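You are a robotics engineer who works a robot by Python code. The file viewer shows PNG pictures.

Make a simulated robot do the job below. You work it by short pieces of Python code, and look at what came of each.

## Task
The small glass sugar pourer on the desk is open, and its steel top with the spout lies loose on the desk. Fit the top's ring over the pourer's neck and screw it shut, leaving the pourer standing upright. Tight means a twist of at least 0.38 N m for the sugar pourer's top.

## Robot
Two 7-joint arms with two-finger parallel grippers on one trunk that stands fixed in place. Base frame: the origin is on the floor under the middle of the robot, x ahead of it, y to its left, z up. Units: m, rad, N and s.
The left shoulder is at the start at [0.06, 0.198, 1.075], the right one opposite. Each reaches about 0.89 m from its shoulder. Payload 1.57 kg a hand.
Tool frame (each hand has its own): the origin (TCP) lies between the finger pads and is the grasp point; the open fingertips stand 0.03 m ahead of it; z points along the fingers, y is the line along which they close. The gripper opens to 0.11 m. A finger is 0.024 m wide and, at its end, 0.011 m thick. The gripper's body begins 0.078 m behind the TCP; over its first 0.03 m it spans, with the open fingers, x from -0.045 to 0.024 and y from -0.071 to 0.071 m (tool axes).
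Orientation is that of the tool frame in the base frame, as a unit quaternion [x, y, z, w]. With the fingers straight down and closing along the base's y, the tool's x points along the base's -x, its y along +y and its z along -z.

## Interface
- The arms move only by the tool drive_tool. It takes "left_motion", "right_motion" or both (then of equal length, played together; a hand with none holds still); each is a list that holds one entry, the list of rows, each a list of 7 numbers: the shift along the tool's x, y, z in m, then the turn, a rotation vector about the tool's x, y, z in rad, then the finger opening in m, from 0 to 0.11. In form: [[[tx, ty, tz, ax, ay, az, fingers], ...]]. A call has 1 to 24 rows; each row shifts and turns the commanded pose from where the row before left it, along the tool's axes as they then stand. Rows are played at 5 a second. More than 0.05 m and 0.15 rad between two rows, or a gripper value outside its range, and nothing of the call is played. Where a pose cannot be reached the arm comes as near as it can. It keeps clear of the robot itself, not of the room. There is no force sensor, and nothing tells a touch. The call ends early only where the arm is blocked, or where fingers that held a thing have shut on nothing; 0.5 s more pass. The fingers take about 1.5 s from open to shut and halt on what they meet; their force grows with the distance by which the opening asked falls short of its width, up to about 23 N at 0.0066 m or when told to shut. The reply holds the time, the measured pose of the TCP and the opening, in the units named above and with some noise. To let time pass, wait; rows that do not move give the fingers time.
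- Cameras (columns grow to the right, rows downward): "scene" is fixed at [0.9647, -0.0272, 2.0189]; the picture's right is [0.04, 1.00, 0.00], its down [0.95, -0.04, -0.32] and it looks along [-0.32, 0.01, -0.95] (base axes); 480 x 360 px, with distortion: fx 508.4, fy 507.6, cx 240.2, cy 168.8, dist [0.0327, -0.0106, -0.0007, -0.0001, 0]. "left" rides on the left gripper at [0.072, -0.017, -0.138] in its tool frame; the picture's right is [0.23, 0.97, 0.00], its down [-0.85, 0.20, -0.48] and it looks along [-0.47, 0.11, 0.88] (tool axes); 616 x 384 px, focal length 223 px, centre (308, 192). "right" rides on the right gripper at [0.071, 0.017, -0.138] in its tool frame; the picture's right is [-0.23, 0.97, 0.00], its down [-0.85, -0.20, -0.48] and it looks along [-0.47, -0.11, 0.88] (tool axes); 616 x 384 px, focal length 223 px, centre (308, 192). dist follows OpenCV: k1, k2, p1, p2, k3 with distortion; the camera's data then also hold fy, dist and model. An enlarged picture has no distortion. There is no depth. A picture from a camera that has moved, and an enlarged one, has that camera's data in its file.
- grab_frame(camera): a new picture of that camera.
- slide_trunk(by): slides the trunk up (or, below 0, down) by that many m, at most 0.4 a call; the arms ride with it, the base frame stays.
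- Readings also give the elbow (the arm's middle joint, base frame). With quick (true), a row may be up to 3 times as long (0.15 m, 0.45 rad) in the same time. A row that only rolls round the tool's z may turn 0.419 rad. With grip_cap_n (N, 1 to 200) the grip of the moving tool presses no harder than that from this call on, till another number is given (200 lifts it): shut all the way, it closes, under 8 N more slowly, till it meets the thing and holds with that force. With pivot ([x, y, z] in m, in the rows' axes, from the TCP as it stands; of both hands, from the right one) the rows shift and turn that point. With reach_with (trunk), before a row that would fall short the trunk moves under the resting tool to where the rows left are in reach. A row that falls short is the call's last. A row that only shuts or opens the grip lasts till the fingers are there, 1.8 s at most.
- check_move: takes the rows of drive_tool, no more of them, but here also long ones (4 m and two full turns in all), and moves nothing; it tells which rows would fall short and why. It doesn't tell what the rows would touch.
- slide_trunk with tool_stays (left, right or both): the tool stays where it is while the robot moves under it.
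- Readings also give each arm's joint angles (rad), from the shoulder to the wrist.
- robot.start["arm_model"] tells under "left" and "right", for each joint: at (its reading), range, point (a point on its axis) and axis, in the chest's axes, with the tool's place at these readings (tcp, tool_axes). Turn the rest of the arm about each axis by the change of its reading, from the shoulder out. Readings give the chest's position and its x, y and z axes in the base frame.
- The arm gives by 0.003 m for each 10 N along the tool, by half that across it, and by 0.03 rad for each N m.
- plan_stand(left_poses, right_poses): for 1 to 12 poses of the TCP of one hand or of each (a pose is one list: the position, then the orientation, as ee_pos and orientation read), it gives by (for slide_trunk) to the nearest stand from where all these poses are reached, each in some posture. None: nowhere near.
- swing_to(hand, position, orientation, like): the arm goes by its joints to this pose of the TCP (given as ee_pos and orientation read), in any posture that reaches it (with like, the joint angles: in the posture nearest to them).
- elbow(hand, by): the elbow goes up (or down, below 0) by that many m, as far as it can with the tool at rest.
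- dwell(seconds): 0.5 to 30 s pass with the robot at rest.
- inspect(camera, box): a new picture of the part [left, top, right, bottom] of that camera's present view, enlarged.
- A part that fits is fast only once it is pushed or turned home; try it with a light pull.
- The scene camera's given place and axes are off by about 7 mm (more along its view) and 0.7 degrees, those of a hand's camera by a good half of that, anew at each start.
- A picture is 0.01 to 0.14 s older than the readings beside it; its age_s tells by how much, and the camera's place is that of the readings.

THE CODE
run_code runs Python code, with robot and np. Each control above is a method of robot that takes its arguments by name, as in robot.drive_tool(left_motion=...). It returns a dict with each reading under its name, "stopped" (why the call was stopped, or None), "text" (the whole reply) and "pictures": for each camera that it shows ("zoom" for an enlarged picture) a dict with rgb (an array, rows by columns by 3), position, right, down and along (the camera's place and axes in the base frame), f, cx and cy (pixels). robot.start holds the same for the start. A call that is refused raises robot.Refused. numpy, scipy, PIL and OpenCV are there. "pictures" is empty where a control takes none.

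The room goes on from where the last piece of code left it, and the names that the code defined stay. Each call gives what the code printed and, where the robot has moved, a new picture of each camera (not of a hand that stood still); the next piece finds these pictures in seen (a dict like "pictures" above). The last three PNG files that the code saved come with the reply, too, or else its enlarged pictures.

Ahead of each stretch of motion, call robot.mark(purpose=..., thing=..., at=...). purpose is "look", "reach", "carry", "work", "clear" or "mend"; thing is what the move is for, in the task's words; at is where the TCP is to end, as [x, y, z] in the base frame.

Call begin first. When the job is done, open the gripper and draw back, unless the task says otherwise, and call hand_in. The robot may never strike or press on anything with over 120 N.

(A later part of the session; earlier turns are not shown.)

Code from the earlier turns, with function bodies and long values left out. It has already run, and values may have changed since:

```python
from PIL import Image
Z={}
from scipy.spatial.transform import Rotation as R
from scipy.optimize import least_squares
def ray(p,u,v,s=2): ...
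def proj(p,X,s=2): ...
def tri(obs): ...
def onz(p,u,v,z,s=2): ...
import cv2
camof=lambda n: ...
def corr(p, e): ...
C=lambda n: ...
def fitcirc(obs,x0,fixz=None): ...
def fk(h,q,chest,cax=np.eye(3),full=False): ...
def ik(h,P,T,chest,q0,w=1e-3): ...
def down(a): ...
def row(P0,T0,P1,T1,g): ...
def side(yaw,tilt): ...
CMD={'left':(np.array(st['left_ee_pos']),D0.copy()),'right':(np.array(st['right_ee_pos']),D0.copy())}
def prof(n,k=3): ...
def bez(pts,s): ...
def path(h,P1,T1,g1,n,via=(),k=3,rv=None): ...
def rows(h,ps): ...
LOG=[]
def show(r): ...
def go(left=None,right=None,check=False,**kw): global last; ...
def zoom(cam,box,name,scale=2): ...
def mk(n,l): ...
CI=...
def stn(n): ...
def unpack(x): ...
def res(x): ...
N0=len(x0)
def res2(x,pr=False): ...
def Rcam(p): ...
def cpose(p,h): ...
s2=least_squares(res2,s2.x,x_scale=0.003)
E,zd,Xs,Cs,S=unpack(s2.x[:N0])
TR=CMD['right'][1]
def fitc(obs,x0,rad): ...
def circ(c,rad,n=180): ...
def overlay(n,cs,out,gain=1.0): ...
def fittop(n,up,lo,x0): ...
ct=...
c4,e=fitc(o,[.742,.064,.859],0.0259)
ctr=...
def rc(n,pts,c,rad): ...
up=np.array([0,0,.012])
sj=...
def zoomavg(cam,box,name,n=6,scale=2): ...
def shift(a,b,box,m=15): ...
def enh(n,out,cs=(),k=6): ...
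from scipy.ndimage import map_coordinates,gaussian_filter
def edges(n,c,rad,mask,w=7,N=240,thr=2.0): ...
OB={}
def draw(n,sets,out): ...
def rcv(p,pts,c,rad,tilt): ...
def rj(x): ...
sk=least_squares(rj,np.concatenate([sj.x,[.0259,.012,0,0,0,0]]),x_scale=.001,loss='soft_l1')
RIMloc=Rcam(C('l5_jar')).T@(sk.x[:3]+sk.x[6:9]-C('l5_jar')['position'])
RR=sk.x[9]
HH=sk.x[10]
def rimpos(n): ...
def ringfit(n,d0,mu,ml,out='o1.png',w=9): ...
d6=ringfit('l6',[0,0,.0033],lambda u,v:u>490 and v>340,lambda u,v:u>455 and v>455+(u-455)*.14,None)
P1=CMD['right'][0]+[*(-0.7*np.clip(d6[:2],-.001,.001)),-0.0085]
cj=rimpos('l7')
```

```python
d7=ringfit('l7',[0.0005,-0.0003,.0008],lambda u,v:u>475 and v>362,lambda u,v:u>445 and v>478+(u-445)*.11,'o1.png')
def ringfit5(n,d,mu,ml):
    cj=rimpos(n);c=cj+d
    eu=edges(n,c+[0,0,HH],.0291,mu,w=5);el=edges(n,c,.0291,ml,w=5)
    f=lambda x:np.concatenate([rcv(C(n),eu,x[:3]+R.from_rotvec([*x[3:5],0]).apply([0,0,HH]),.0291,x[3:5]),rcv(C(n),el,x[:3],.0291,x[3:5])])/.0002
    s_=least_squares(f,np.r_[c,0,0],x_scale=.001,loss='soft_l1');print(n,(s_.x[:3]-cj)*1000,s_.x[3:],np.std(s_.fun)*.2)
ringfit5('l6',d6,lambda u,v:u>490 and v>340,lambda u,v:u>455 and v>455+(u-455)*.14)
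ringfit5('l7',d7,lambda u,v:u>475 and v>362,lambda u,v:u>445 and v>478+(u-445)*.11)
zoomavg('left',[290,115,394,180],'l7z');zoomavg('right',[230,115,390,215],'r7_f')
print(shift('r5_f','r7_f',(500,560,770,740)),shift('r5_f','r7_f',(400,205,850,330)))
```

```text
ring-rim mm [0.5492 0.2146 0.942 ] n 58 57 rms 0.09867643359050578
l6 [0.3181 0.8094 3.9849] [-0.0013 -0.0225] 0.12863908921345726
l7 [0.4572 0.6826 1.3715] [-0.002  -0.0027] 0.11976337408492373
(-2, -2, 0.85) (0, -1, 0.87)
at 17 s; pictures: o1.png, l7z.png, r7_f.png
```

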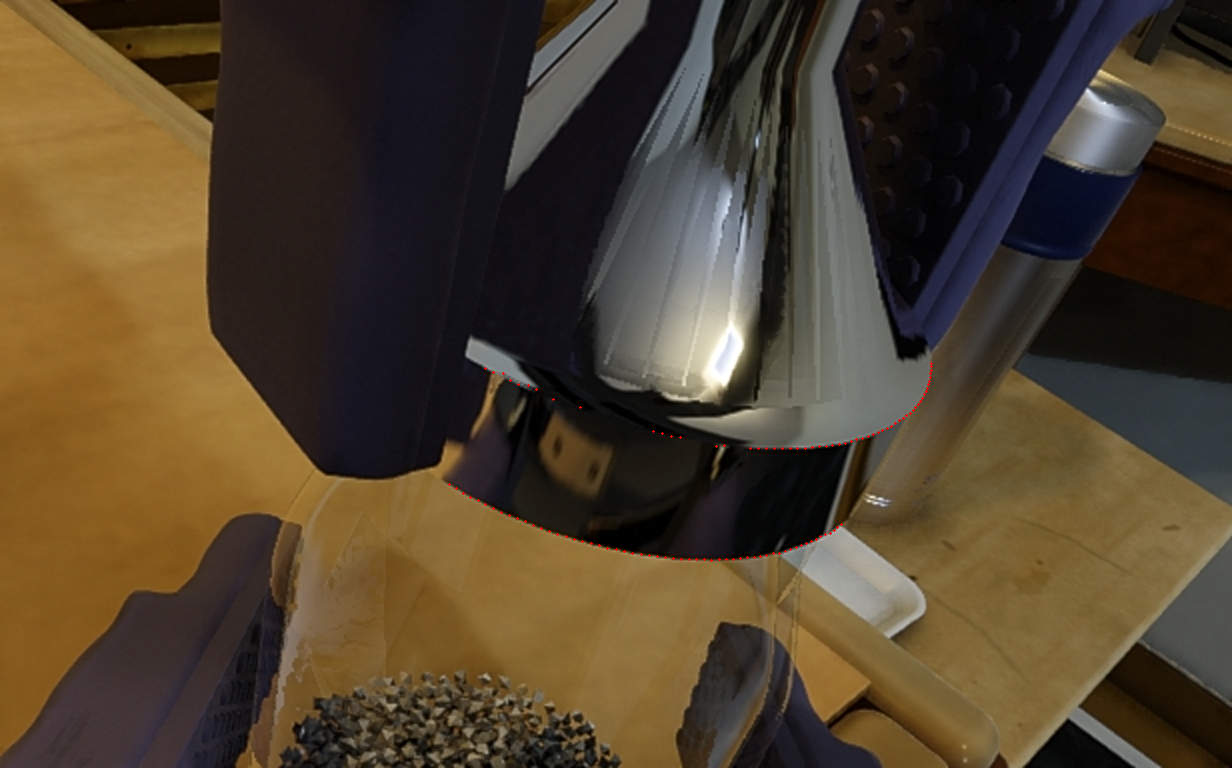

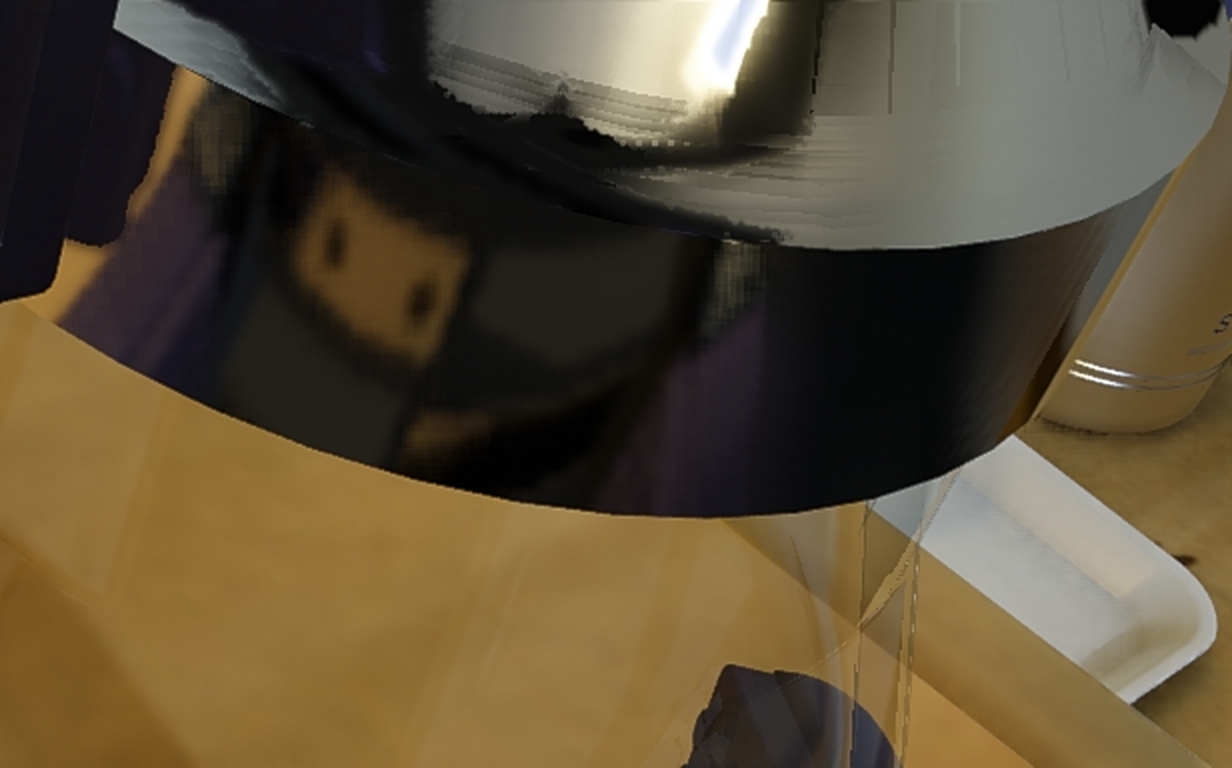

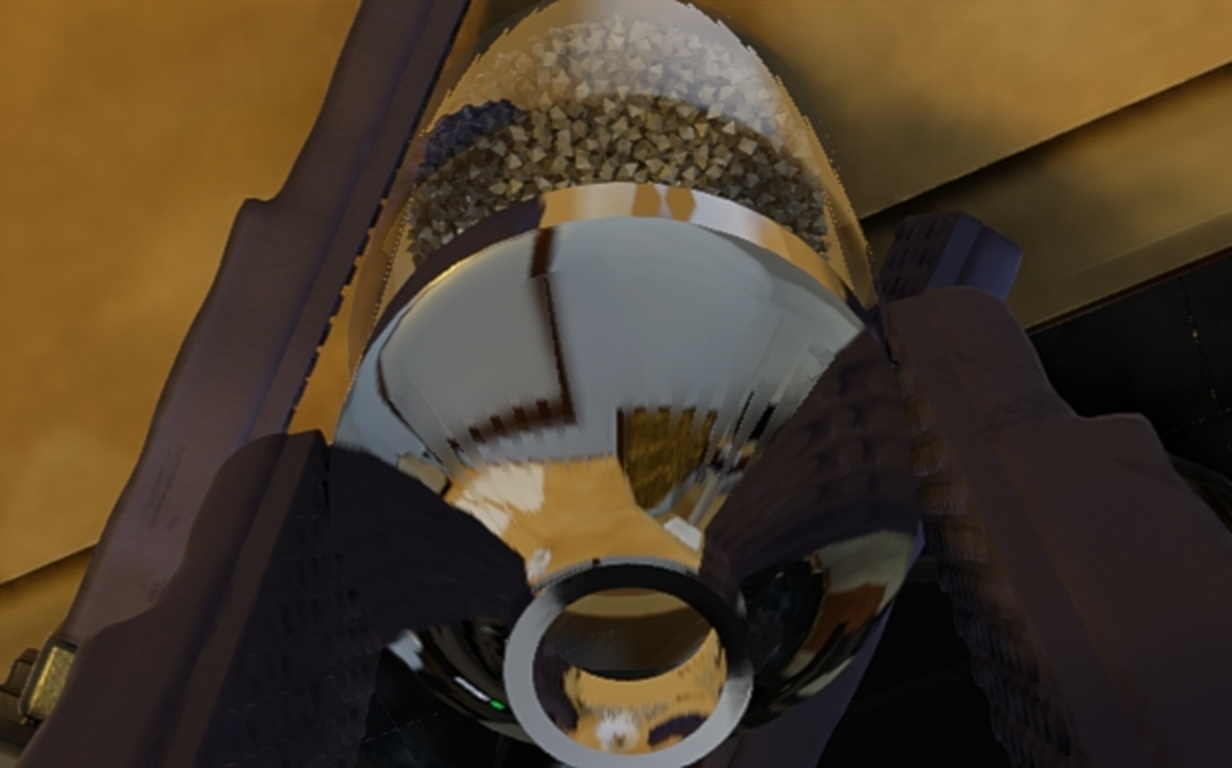

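```python
zoomavg('right',[258,115,362,180],'r7');zoomavg('scene',[185,180,265,240],'s7')
tr5=sk.x[3:6]
sh5=[(207,400),(215,480),(232,270),(560,29),(640,27),(720,43),(800,82),(870,140),(966,270),(992,400),(470,55),(390,95)]
sh7=[(205,520),(228,385),(570,149),(650,143),(730,156),(800,185),(870,230),(1003,378),(1027,460),(480,173),(390,226)]
def r_(x):
    c=tr5+sk.x[6:9]-[0,0,x[3]]+[x[0],x[1],0];return rcv(C('r5_n'),sh5,c,x[2],[0,0])
s_=least_squares(lambda x:np.r_[r_(x)/.0003,x[0]/.0003,x[1]/.002],[0,0,.034,.025],x_scale=.001);print(s_.x*1000,s_.fun)
c5=tr5+sk.x[6:9]+[s_.x[0],s_.x[1],-s_.x[3]];RB,HB=s_.x[2:4]
c7,e=fitc(mk('r7',sh7),c5,RB);print(c7,e)
OB['rs']=('r5_n',edges('r5_n',c5,RB,lambda u,v:v<480 and not(u>950 and v>400),w=6,thr=.8))
OB['rs7']=('r7',edges('r7',c7,RB,lambda u,v:v<560 and not(u>950 and v>460),w=6,thr=.8))
tr7=C('r7')['position']+Rcam(C('r7'))@(Rcam(C('r5_n')).T@(tr5-C('r5_n')['position']))
OB['ru7']=('r7_f',edges('r7_f',tr7+[0,0,HH],.0291,lambda u,v:not(490<u<770 and v>500)))
OB['rl7']=('r7',edges('r7',tr7,.0291,lambda u,v:v<400))
tl7=rimpos('l7')+d7
OB['lu7']=('l7',edges('l7',tl7+[0,0,HH],.0291,lambda u,v:u>475 and v>362 and not 540<u<740,w=5))
OB['ll7']=('l7z',edges('l7z',tl7,.0291,lambda u,v:v>310+u*.1,w=9))
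Z['l4as7']=dict(Z['l4_jar'],**{k:Z['l7'][k] for k in('position','right','down','along')});OB['lr7']=('l4as7',OB['lr'][1])
draw('r7',[OB['rs7'][1],OB['rl7'][1]],'o2.png')
def rj7(x,gs):
    tl,tr,d=x[15:18],x[18:21],x[21:24];rr_,hh=x[9],x[10];tt=x[24:26];tj=x[13:15];tj7=x[26:28];rb,hb=x[28:30]
    ax=lambda t,h:R.from_rotvec([*t,0]).apply([0,0,h]);f=lambda k,c,rad,t:rcv(C(OB[k][0]),OB[k][1],c,rad,t)/0.0003
    return np.concatenate([rj(x[:15]),f('rs',x[3:6]+x[6:9]-ax(tj,hb),rb,tj),f('rs7',tr+d-ax(tj7,hb),rb,tj7),f('ru7',tr+ax(tt,hh),.0291,tt),f('rl7',tr,.0291,tt),f('lu7',tl+ax(tt,hh),.0291,tt),f('ll7',tl,.0291,tt),f('lr7',tl+d,rr_,tj7),(tj7-tj)/.003,tt/.02,[d[2]/gs]])
for gs in(.01,.00003):
    s7=least_squares(rj7,np.concatenate([sk.x,tl7,tr7,-d7,[0,0,0,0,RB,HB]]),x_scale=.001,loss='soft_l1',args=(gs,))
    x=s7.x*1000;print('cost',s7.cost,'d5',x[6:9],'RR,HH',x[9:11],'tilts5',x[11:15],'rim-ring 7',x[21:24],'tilts7',x[24:28],x[28:])
```

```text
[ 0.0128  0.2153 32.0785 26.5256] [ 0.1909 -0.1241  0.6845  0.5758  1.0523  1.0505  0.0534 -1.2222  0.173  -0.0754 -0.9628 -1.3958  0.0427  0.1076]
[ 0.6576 -0.0549  0.8377] [-0.17  0.58  0.1   0.37  0.33  0.01 -0.3   0.13 -0.16 -0.16 -0.77]
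cost 168.51874492826903 d5 [  4.8202   0.0779 -17.0849] RR,HH [26.7774 12.3628] tilts5 [-3.041   6.6482 -7.389  -1.1306] rim-ring 7 [-0.4278  0.8685  0.0137] tilts7 [-3.6695 19.1324 -8.3337 -0.5351] [32.1895 26.3894]
cost 168.52599695474106 d5 [  4.8207   0.076  -17.087 ] RR,HH [26.7757 12.3616] tilts5 [-3.0585  6.6351 -7.3978 -1.1494] rim-ring 7 [-0.4288  0.8666  0.001 ] tilts7 [-3.8912 18.9261 -8.3146 -0.5332] [32.1883 26.3736]
at 17 s; pictures: r7.png, s7.png, o2.png
```

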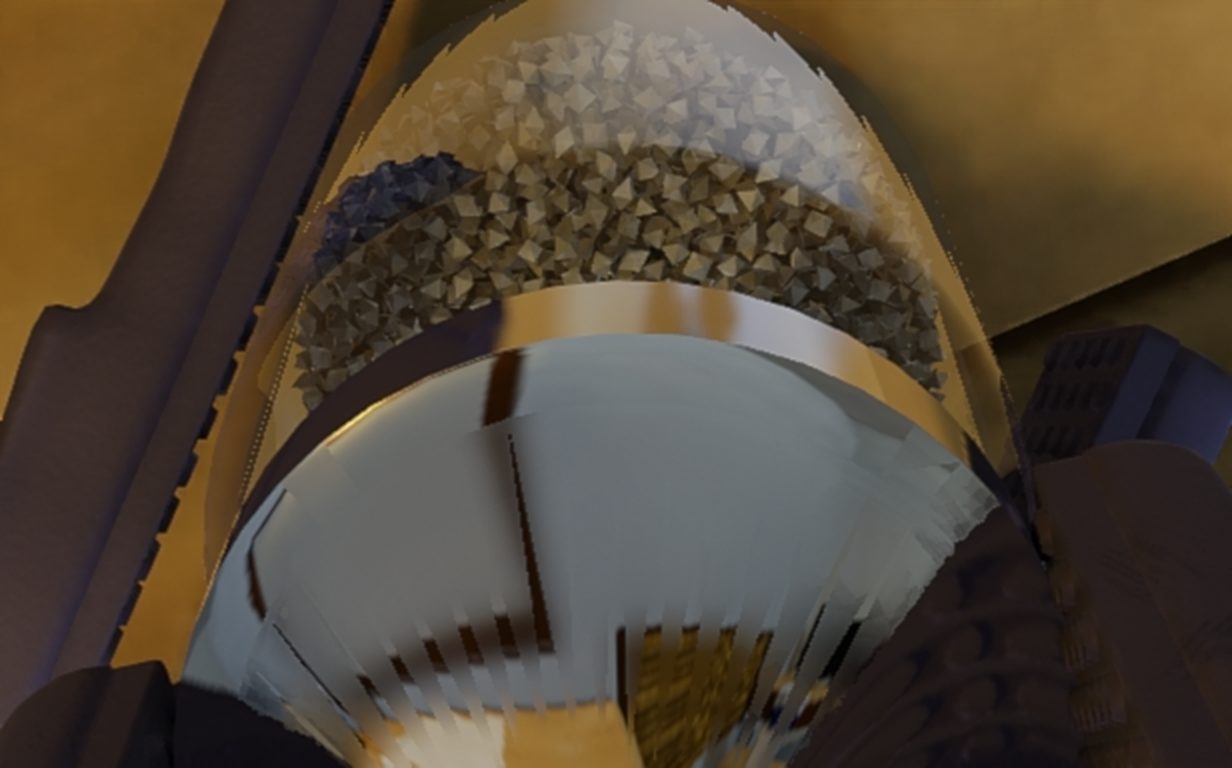

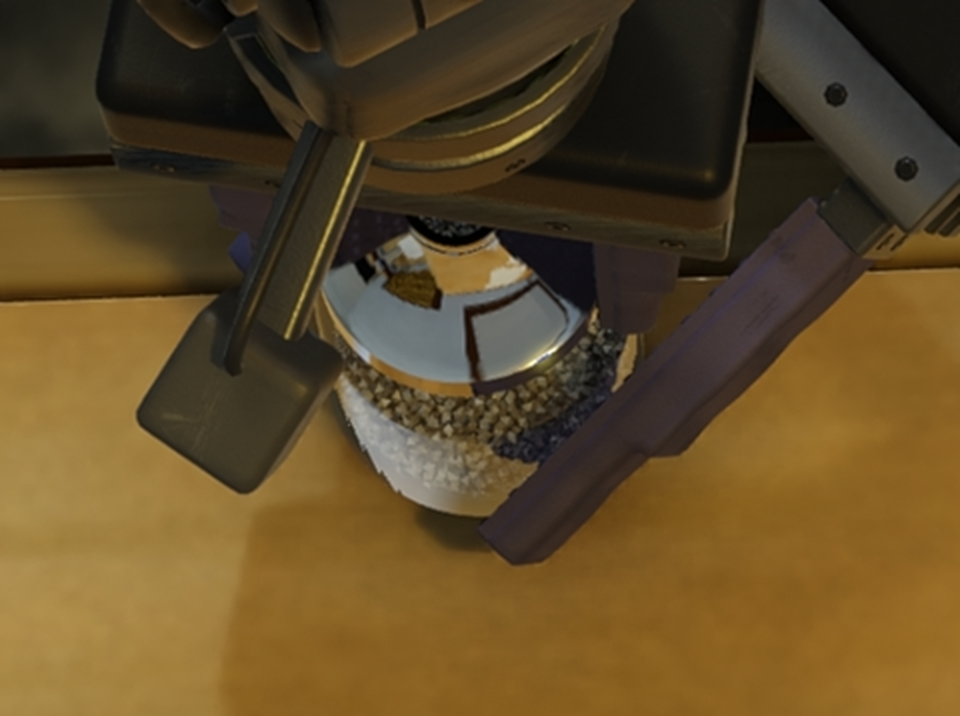

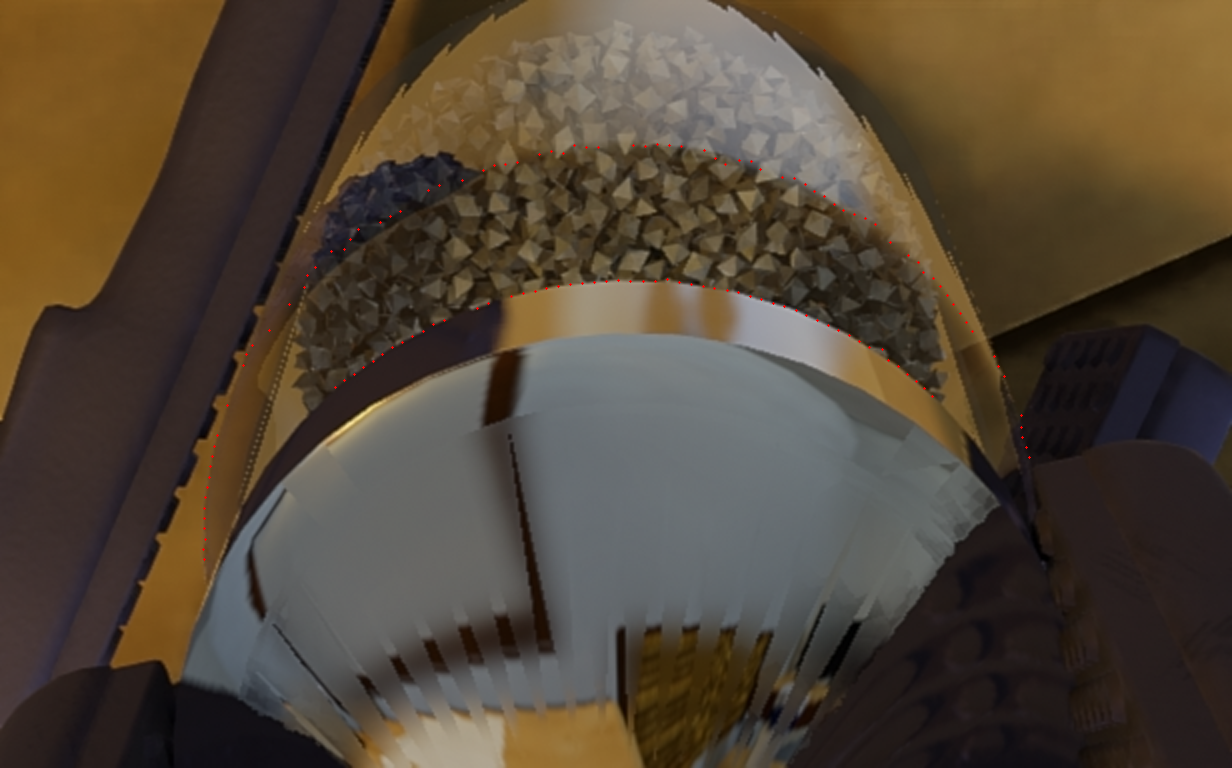

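```python
X7=s7.x;RR,HH=X7[9:11];RB,HB=X7[28:30]
RIMloc=Rcam(C('l7')).T@(X7[15:18]+X7[21:24]-C('l7')['position'])
tr6=C('r6')['position']+Rcam(C('r6'))@(Rcam(C('r5_n')).T@(X7[3:6]-C('r5_n')['position']))
tl6=rimpos('l6')+[0.0005,-0.001,.003]
OB['rs6']=('r6',edges('r6',tr6+[-.0005,.0008,-.003-HB],RB,lambda u,v:v<560 and not(u>950 and v>460),w=8,thr=.8))
OB['lu6']=('l6',edges('l6',tl6+[0,0,HH],.0291,lambda u,v:u>490 and v>340 and not 540<u<690,w=8))
OB['ll6']=('l6',edges('l6',tl6,.0291,lambda u,v:u>455 and v>455+(u-455)*.14,w=8))
def rj6(d):
    tt=X7[11:13];tj=X7[13:15];tl=rimpos('l6')-d
    ax=lambda t,h:R.from_rotvec([*t,0]).apply([0,0,h]);f=lambda k,c,rad,t:rcv(C(OB[k][0]),OB[k][1],c,rad,t)/0.0003
    return np.concatenate([f('rs6',tr6+d-ax(tj,HB),RB,tj),f('lu6',tl+ax(tt,HH),.0291,tt),f('ll6',tl,.0291,tt)])
s6=least_squares(rj6,[0,0,-.003],x_scale=.001,loss='soft_l1');print(s6.x*1000,np.std(s6.fun),len(s6.fun))
print((LOG[-1][0]['right'][0]-LOG[-2][0]['right'][0])*1000)
```

```text
[-0.3113  1.2093 -2.3536] 1.2999860511569066 175
[-0.3737  0.6902 -8.5   ]
at 17 s; pictures: none, as the robot has not moved
```

```python
ECC=np.array([-0.0013,0,0])
def turn(da,dxyz,n,g,k=2,ecc=None):
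    e=ECC if ecc is None else ecc
    P0,T0=CMD['right'];A0=P0+T0@e;out=[]
    for s_ in prof(n,k):
        T=T0@R.from_rotvec([0,0,da*s_]).as_matrix();out.append((A0+np.array(dxyz)*s_-T@e,T,g))
    return out
ps=turn(-0.3,[-0.0007,0.001,0.003],5,0.0)
robot.mark(purpose='work',thing="top's ring over the pourer's neck",at=[float(v) for v in ps[-1][0]])
r=go(right=ps)
zoom('left',[205,45,455,201],'l8');zoom('right',[230,115,390,215],'r8_f')
cj=rimpos('l8');overlay('l8',[(cj+[0,0,-.003],.0291,(255,0,0)),(cj+[0,0,-.003+HH],.0291,(255,0,0))],'o1.png')
print('jar in hand',shift('l6','l8',(330,690,580,750)))
```

```text
t 17.9 stopped None chest [0.0026, -0.0007, 1.0758]
left [ 0.6555 -0.0554  0.8123] err mm [-0.9581 -1.3869 -2.4961] rot err(base) [-0.003   0.0019  0.0031] grip 0.0667 [0.101, 1.117, 0.154, 1.663, 2.142, 0.63, 0.007]
right [ 0.6566 -0.0538  0.8988] err mm [-0.8424  0.2216  1.8   ] rot err(base) [ 0.0001 -0.002  -0.0084] grip 0.0564 [-0.136, 1.11, 0.29, 0.869, -0.614, 1.335, -2.766]
l8 [0.6013 0.0375 0.9265] [ 0.344  -0.5823 -0.7366] 548.3
r8_f [ 0.7297 -0.0631  1.037 ] [-0.4734  0.0622 -0.8787] 855.4
jar in hand (1, -4, 0.82)
at 18 s; pictures: scene, right, l8.png, r8_f.png, o1.png
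```

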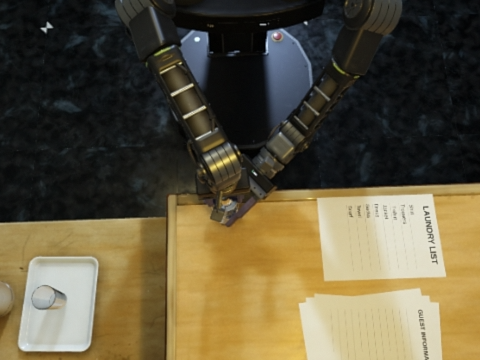

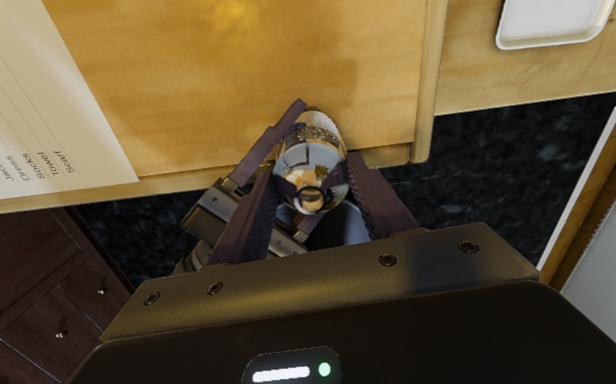

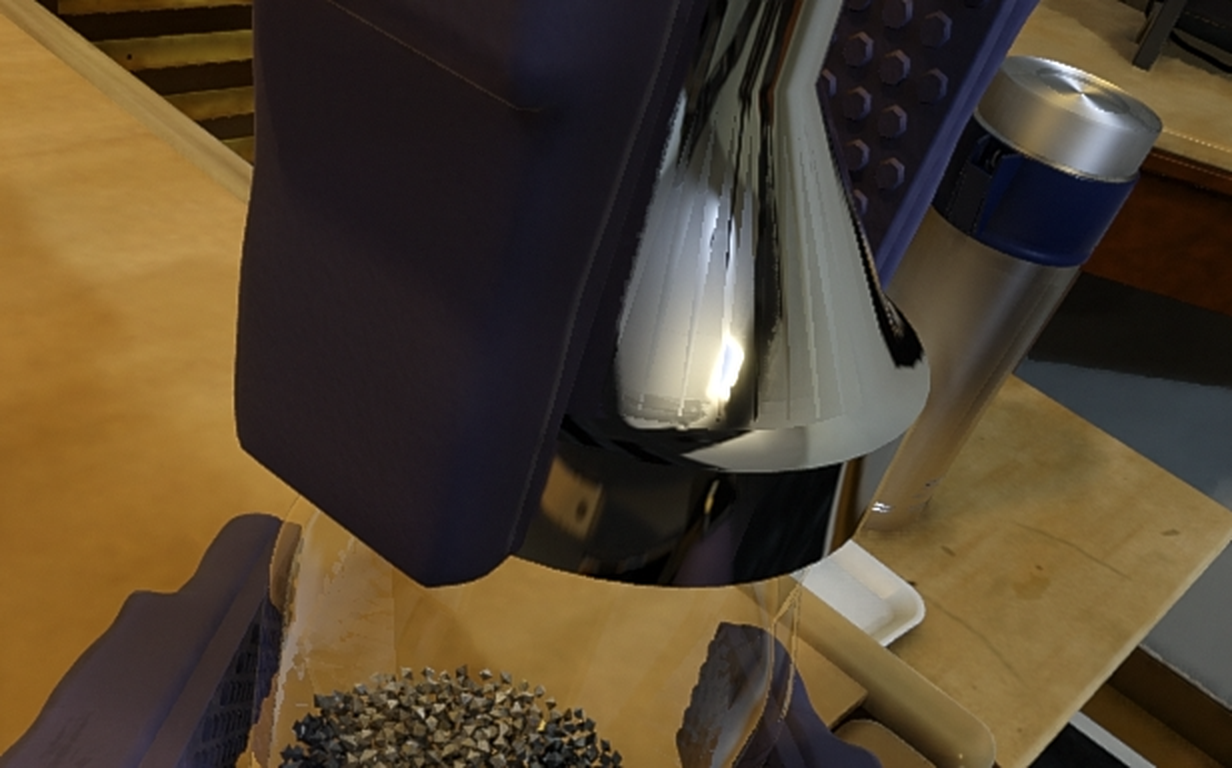

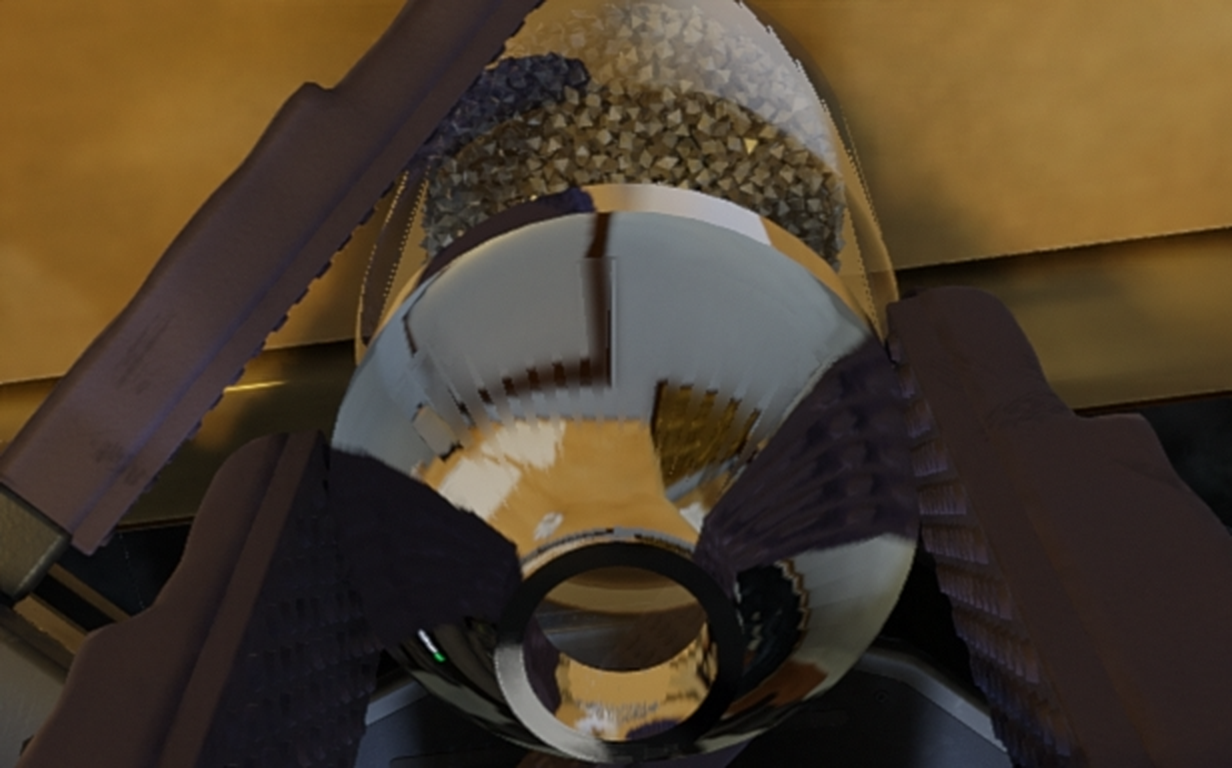

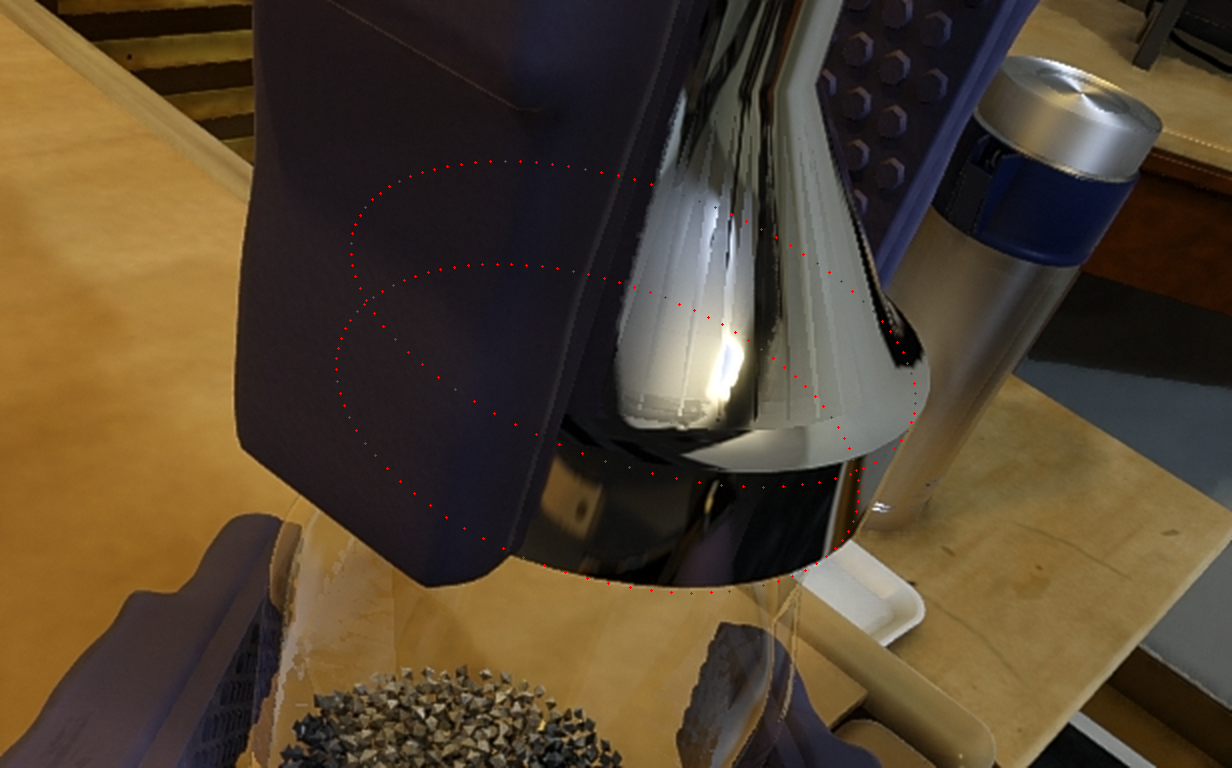

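```python
zoomavg('left',[225,90,405,202],'l8_b');zoomavg('right',[258,115,362,180],'r8');zoomavg('left',[290,115,394,180],'l8z')
print('grains',shift('l5_b','l8_b',(330,650,660,750)),shift('l5_b','l8_b',(300,670,420,750)),shift('l5_b','l8_b',(580,670,700,750)),'shL',shift('l5_b','l8_b',(225,430,300,600)),'shR',shift('l5_b','l8_b',(910,520,990,700)))
```

```text
grains (2, -6, 0.77) (1, -5, 0.78) (2, -6, 0.78) shL (-2, 5, 0.98) shR (1, 2, 0.93)
at 18 s; pictures: l8_b.png, r8.png, l8z.png
```

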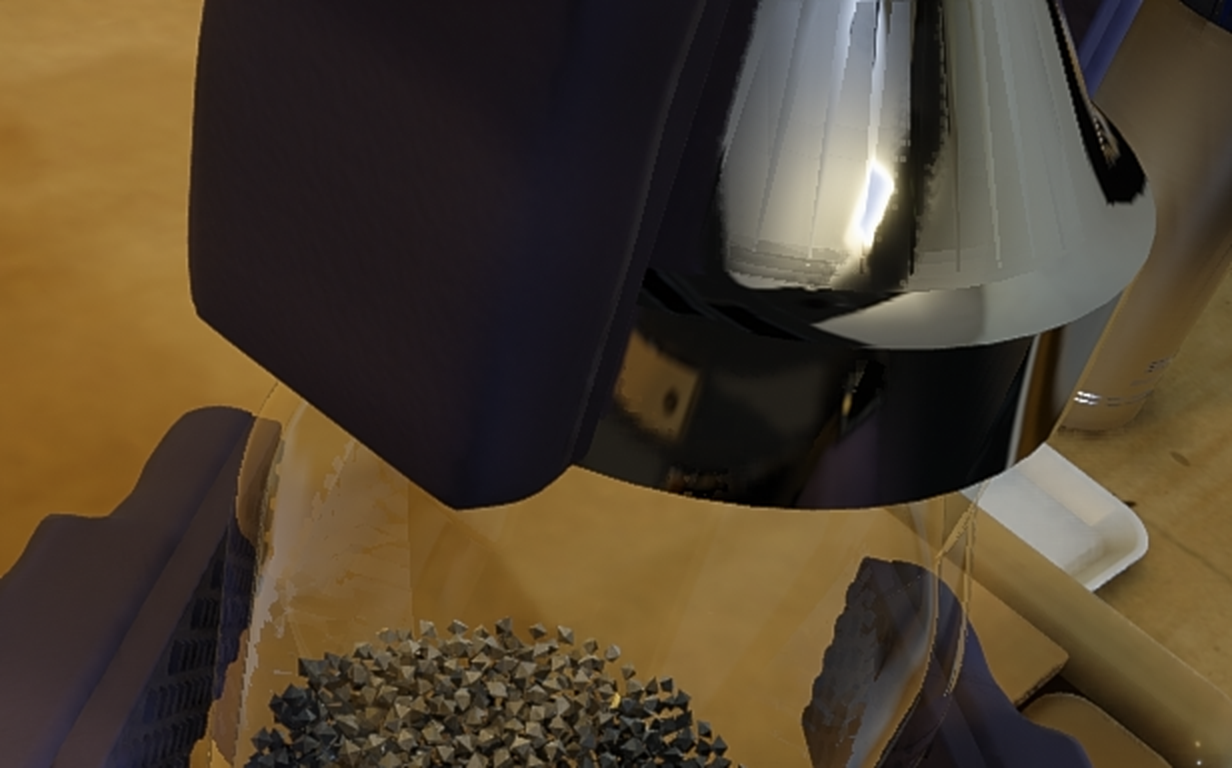

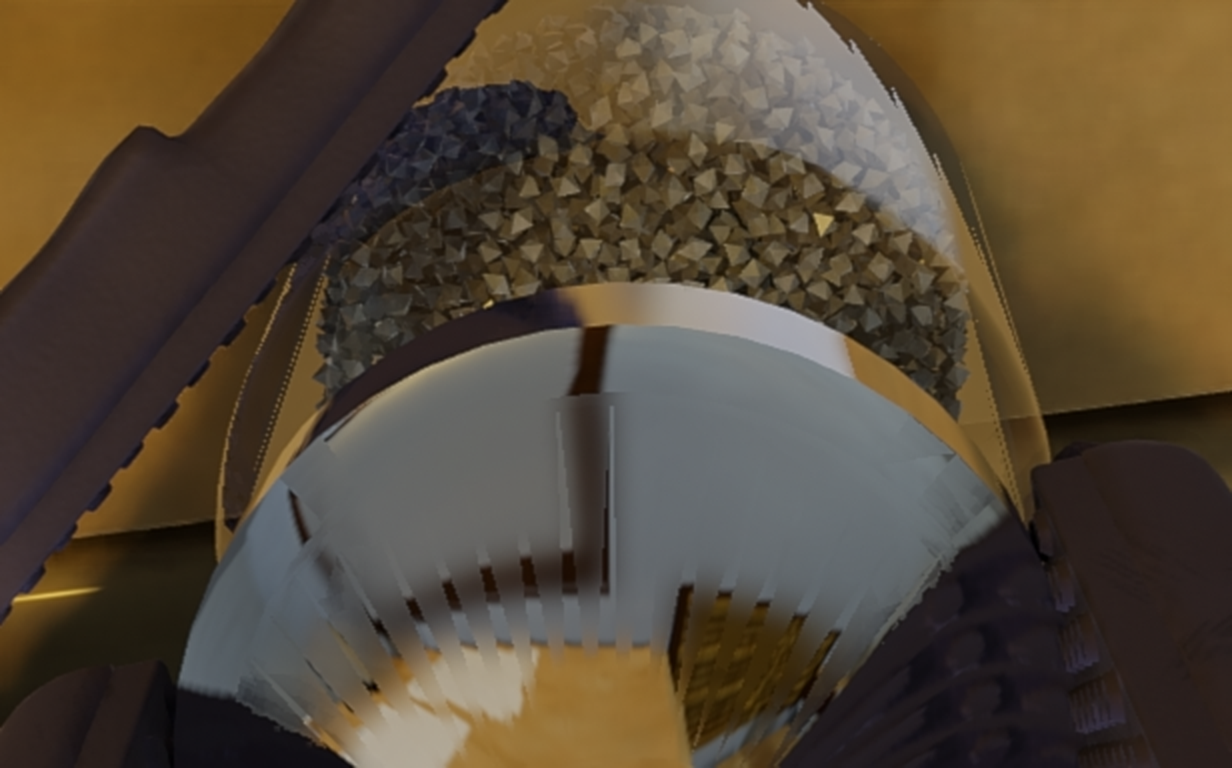

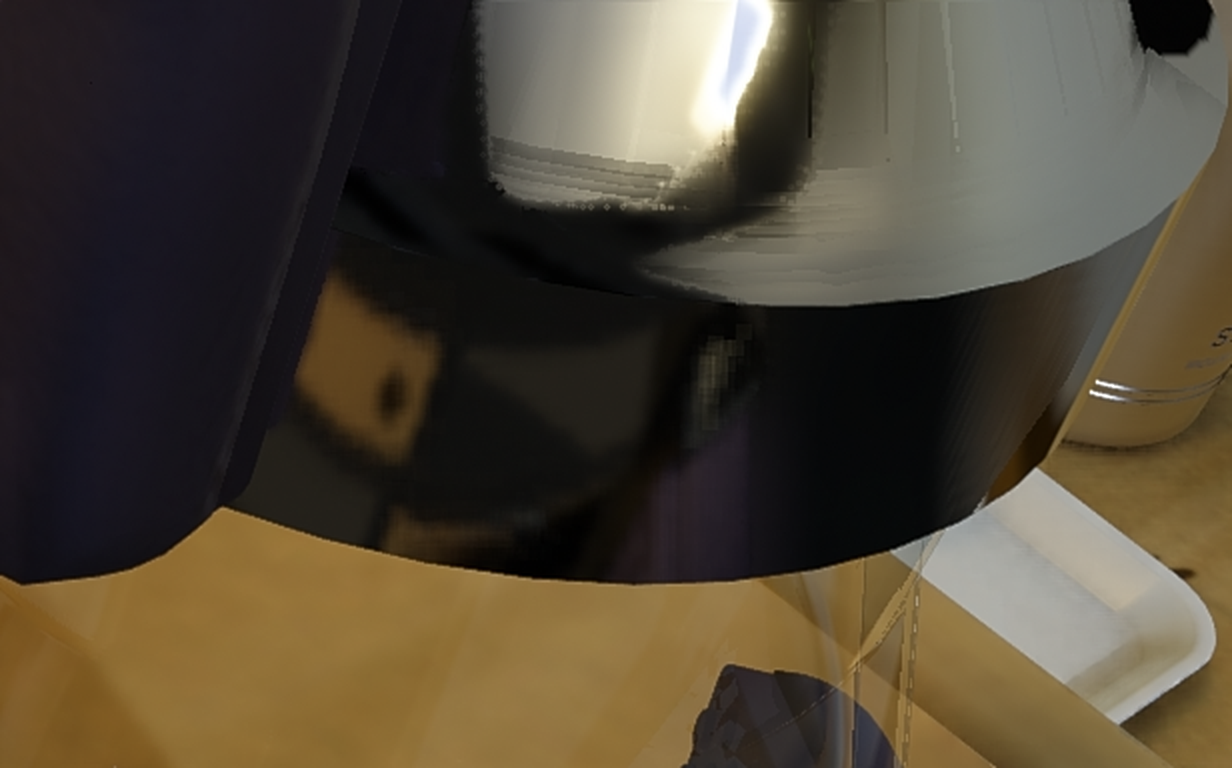

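```python
ax=lambda t,h:R.from_rotvec([*t,0]).apply([0,0,h])
def circt(c,rad,t,n=180):
    return np.array(c)+R.from_rotvec([*t,0]).apply(circ([0,0,0],rad,n))
def edges(n,c,rad,mask,w=7,N=240,thr=2.0,t=(0,0)):
    p=C(n);uv=proj(p,circt(c,rad,t,N));im=gaussian_filter(Z[n]['rgb'].astype(float),(0.6,0.6,0));out=[]
    H,Wd=im.shape[:2]
    for i in range(N):
        u,v=uv[i]
        if not(12<u<2*Wd-12 and 12<v<2*H-12 and mask(u,v)):continue
        tg=uv[(i+1)%N]-uv[i-1];tg/=np.linalg.norm(tg);nn=np.array([tg[1],-tg[0]])
        s_=np.arange(-w,w+.01,.5);pr_=0
        for k in(-3,-1.5,0,1.5,3):
            q=(uv[i]+k*tg+s_[:,None]*nn)/2-0.5
            pr_=pr_+np.stack([map_coordinates(im[...,ch_],[q[:,1],q[:,0]],order=1) for ch_ in range(3)],1)/5
        g=gaussian_filter(np.linalg.norm(np.gradient(pr_,axis=0),axis=1),1.5);j=g.argmax()
        if 1<j<len(s_)-2 and g[j]>thr:out.append(tuple(uv[i]+s_[j]*nn))
    return out
HS=0.0437
def top_r(n,c0,t0,rs=None,out=None):
    x=np.r_[c0,t0,0.0101]
    for w in(14,7,4):
        c,t=x[:3],x[3:5];su,sv=proj(C(n),c+ax(t,HS))
        eu=edges(n,c+ax(t,HH),.0291,lambda u,v:np.hypot(u-su,v-sv)>135,w=w,t=t);el=edges(n,c,.0291,lambda u,v:v<260,w=min(w,7),t=t);es=edges(n,c+ax(t,HS),x[5],lambda u,v:True,w=w,t=t)
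        f=lambda x:np.concatenate([rcv(C(n),eu,x[:3]+ax(x[3:5],HH),.0291,x[3:5]),rcv(C(n),el,x[:3],.0291,x[3:5]),rcv(C(n),es,x[:3]+ax(x[3:5],HS),x[5],x[3:5])])/.0002
        x=least_squares(f,x,x_scale=.001,loss='soft_l1').x
    P,T=cpose(Z[n],'right');print(n,'top',x,'in tool',T.T@(x[:3]-P)*1000,'axis in tool',T.T@ax(x[3:5],1))
    if out:draw(n,[eu,el,es],out)
    return x
t5=top_r('r5_f',X7[3:6],[0,0]);t7=top_r('r7_f',X7[18:21],[0,0.01])
P,T=cpose(Z['r8_f'],'right');t8=top_r('r8_f',P+T@[-.002,0,.0355],[0,0.06],out='o2.png')
def jarpose(n,th):
    P,T=cpose(Z[n],'left');Rj=R.from_rotvec(T[:,1]*th)
    a=Rj.apply(Rcam(C(n))@JAX);return P+Rj.apply(rimpos(n)-P),np.array([-a[1],a[0]])
JAX=Rcam(C('l4_jar')).T@[0,0,1]
for th in(0,0.02):
    c,t=jarpose('l8_b',th);gpt=c-ax(t,.074)+.03*R.from_rotvec([*t,0]).apply([.55,-.83,0]);print(th,c,t,proj(C('l8_b'),gpt))
cj,tj=jarpose('l8_b',0.02)
lu8=[(340,229),(440,258),(600,290),(750,305),(850,306),(940,298),(1060,268),(1160,216),(1213,150),(1227,95)]
ll8=[(225,508),(330,540),(450,567),(630,584),(760,578),(880,553),(970,517),(1045,458)]
t=t8[3:5]
s_=least_squares(lambda x:np.r_[rcv(C('l8z'),lu8,x+ax(t,HH),.0291,t),rcv(C('l8z'),ll8,x,.0291,t)],cj,x_scale=.001);print('ring-rim, left cam',(s_.x-cj)*1000,s_.fun*1000)
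s_=least_squares(lambda x:np.r_[rcv(C('l8z'),lu8,x[:3]+ax(x[3:],HH),.0291,x[3:]),rcv(C('l8z'),ll8,x[:3],.0291,x[3:])],np.r_[cj,t],x_scale=.001);print('free tilt',(s_.x[:3]-cj)*1000,s_.x[3:],s_.fun*1000)
```

```text
r5_f top [ 0.653  -0.0564  0.883   0.0032 -0.0074  0.0102] in tool [-0.825   0.0257 34.4835] axis in tool [-0.0074  0.0022 -1.    ]
r7_f top [ 0.6581 -0.0556  0.8644  0.005   0.0054  0.0103] in tool [-0.9903  0.0628 34.6904] axis in tool [ 0.0027 -0.0012 -1.    ]
r8_f top [ 0.656  -0.0536  0.8644 -0.0087  0.0514  0.0104] in tool [-1.4135  0.1266 34.455 ] axis in tool [ 0.0539 -0.0039 -0.9985]
0 [ 0.6591 -0.0591  0.8636] [-0.0012  0.0001] [571.9787 616.0975]
0.02 [ 0.6585 -0.0583  0.8637] [-0.0165 -0.0127] [573.559  609.7579]
ring-rim, left cam [-1.0714  2.6797 -0.6478] [ 0.1839  0.1416  0.0409  0.0005  0.0198  0.0106 -0.0595  0.0409  0.1126  0.2103  0.1321 -0.0113 -0.0655 -0.1792 -0.1932 -0.1828 -0.0464  0.0451]
free tilt [-1.1223  2.61   -0.2598] [-0.0227  0.0484] [ 0.0164 -0.0044 -0.0513 -0.0277  0.036   0.0639  0.0226  0.0816  0.0196 -0.0459  0.1396  0.0056 -0.0297 -0.1027 -0.09   -0.0726  0.036   0.0393]
at 18 s; pictures: o2.png
```

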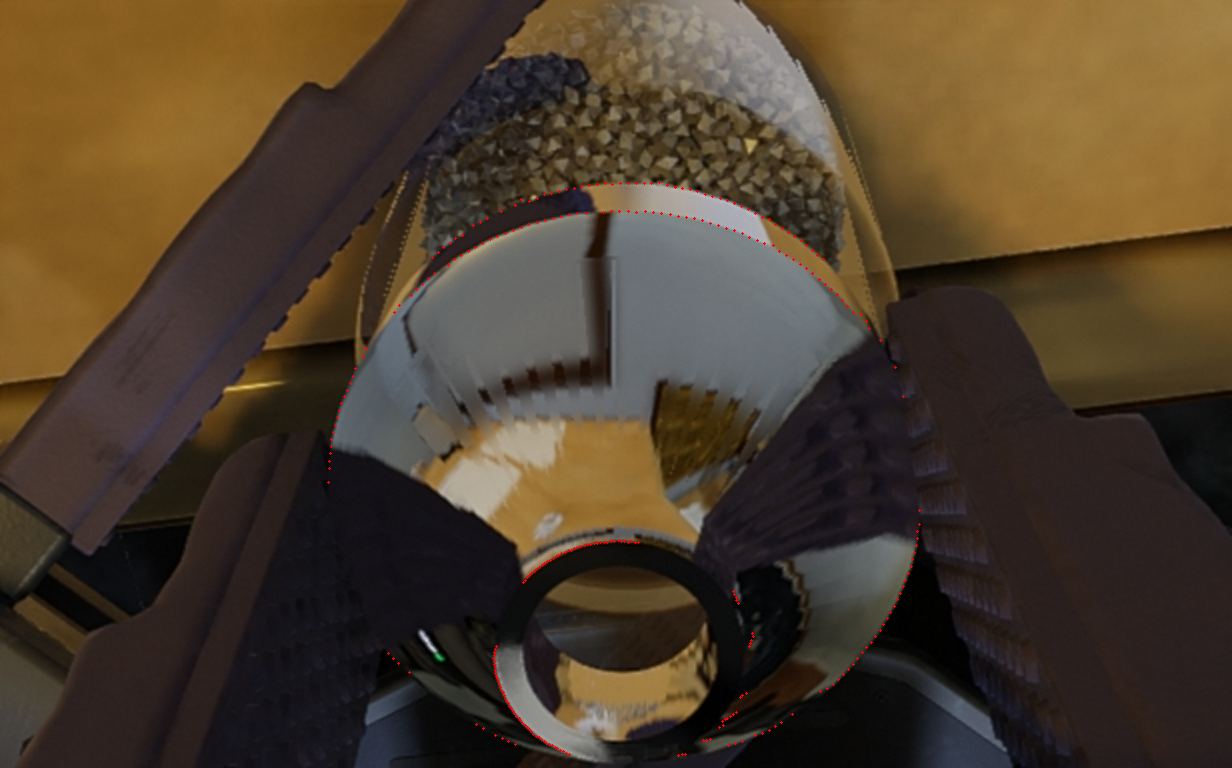

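```python
c8,e=fitc(mk('r8',[(215,520),(235,405),(1052,465),(1025,360),(650,137),(740,145),(820,174),(900,228),(560,143),(470,175),(390,220)]),t8[:3]-[0,0,HB],RB);print(c8,e)
es=edges('r8',c8,RB,lambda u,v:v<560 and not(u>950 and v>460) and not(u<340 and v<390),w=6,thr=.8)
for th in (0.01,0.02):
    cj,tj=jarpose('l8_b',th)
    f=lambda x:np.r_[3*rcv(C('l8z'),lu8,cj+x[:3]+ax(x[3:],HH),.0291,x[3:]),3*rcv(C('l8z'),ll8,cj+x[:3],.0291,x[3:]),rcv(C('r8'),es,t8[:3]-x[:3]-ax(tj,HB),RB,tj),(x[3:]-t8[3:5])*.05]/.0003
    s_=least_squares(f,np.r_[0,0,-.002,t8[3:5]],x_scale=.001,loss='soft_l1');print(th,'ring-rim',s_.x*1000,s_.cost)
print('background l6->l7',shift('l6','l7',(1020,220,1130,290)),shift('l6','l7',(840,540,940,650)),' l6->l8',shift('l6','l8',(1020,220,1130,290)),shift('l6','l8',(860,560,940,650)))
print('near desk corner l6->l7',shift('l6','l7',(825,670,900,745)),' l6->l8',shift('l6','l8',(825,670,900,745)))
```

```text
[ 0.6566 -0.0545  0.8397] [-0.06  0.26 -0.25  0.37  0.06  0.26  0.08 -0.36  0.14 -0.22 -0.29]
0.01 ring-rim [-0.6796  0.8118 -2.4382 -7.8871 64.0102] 35.467849768854755
0.02 ring-rim [ -0.4931   0.6161  -2.2186 -10.7294  63.2479] 29.66733260867228
background l6->l7 (2, -4, 0.99) (1, -3, 0.96)  l6->l8 (0, 3, 0.99) (0, 3, 0.99)
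near desk corner l6->l7 (4, -9, 0.97)  l6->l8 (1, 0, 0.95)
at 18 s; pictures: none, as the robot has not moved
```

```python
CI0=dict(CI)
for k,n,rad,mask,thr in(('rim','r2_jar',.026,lambda u,v:not(340<u<585 and v<560),.8),('rim','l2_jar',.026,lambda u,v:True,.8),('ring','r2_top',.0291,lambda u,v:True,2),('ring','l2_top',.0291,lambda u,v:v>380+(u-280)*.5,2)):
    c,e=fitc([o for o in CI0[k] if o[0]==n],Cs[k][:3],rad)
    ed=edges(n,c,rad,mask,w=4,thr=thr,N=90);c,e=fitc(mk(n,ed),c,rad);ed=[p for p,ee in zip(ed,e) if abs(ee)<.5];print(k,n,len(ed),np.std(e))
    CI[k]=[o for o in CI[k] if o[0]!=n]+mk(n,ed)
    if k=='rim':draw(n,[ed],n+'_e.png')
sb=least_squares(res,s2.x[:N0],x_scale=.003);print(sb.cost,len(sb.fun),unpack(sb.x)[3])
# step between ring and neck at the right silhouette of the left camera
def sil(n,pts,c,t):
    out=[]
    for u,v in pts:
        o,d=ray(C(n),u,v);a=ax(t,1);nn=np.cross(d,a);nn/=np.linalg.norm(nn);out.append(round(float((o-c)@nn*1000),2))
    return out,nn
cj,tj=jarpose('l7z',0);print(sil('l7z',[(957,470),(922,538),(1040,410),(1228,95)],cj,tj))
cj,tj=jarpose('l8z',0.02);print(sil('l8z',[(945,530),(922,568),(1047,457),(1213,150)],cj,tj))
cj,tj=jarpose('l4_jar',0);print(sil('l4_jar',[(362,190),(350,270),(1018,412),(975,492),(238,500),(222,620),(955,680)],cj,tj))
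```

```text
rim r2_jar 52 0.11679189883350682
rim l2_jar 66 0.25932376096723453
ring r2_top 79 0.07585796187445873
ring l2_top 49 0.1540135855838893
27.984939025830208 383 {'rim': array([0.7424, 0.0645, 0.86  , 0.026 ]), 'base': array([0.7424, 0.0646, 0.7615, 0.0336]), 'ring': array([ 0.6966, -0.0894,  0.7718,  0.0292]), 'rbase': array([ 0.6967, -0.0894,  0.7598,  0.0291])}
([26.76, 26.9, 28.56, 28.67], array([-0.9635, -0.2678,  0.0038]))
([27.26, 27.24, 29.41, 28.7], array([-0.9654, -0.2608, -0.008 ]))
([-26.81, -26.86, 26.85, 27.03, -33.76, -34.25, 33.47], array([-0.9749, -0.2224,  0.    ]))
at 18 s; pictures: r2_jar_e.png, l2_jar_e.png
```

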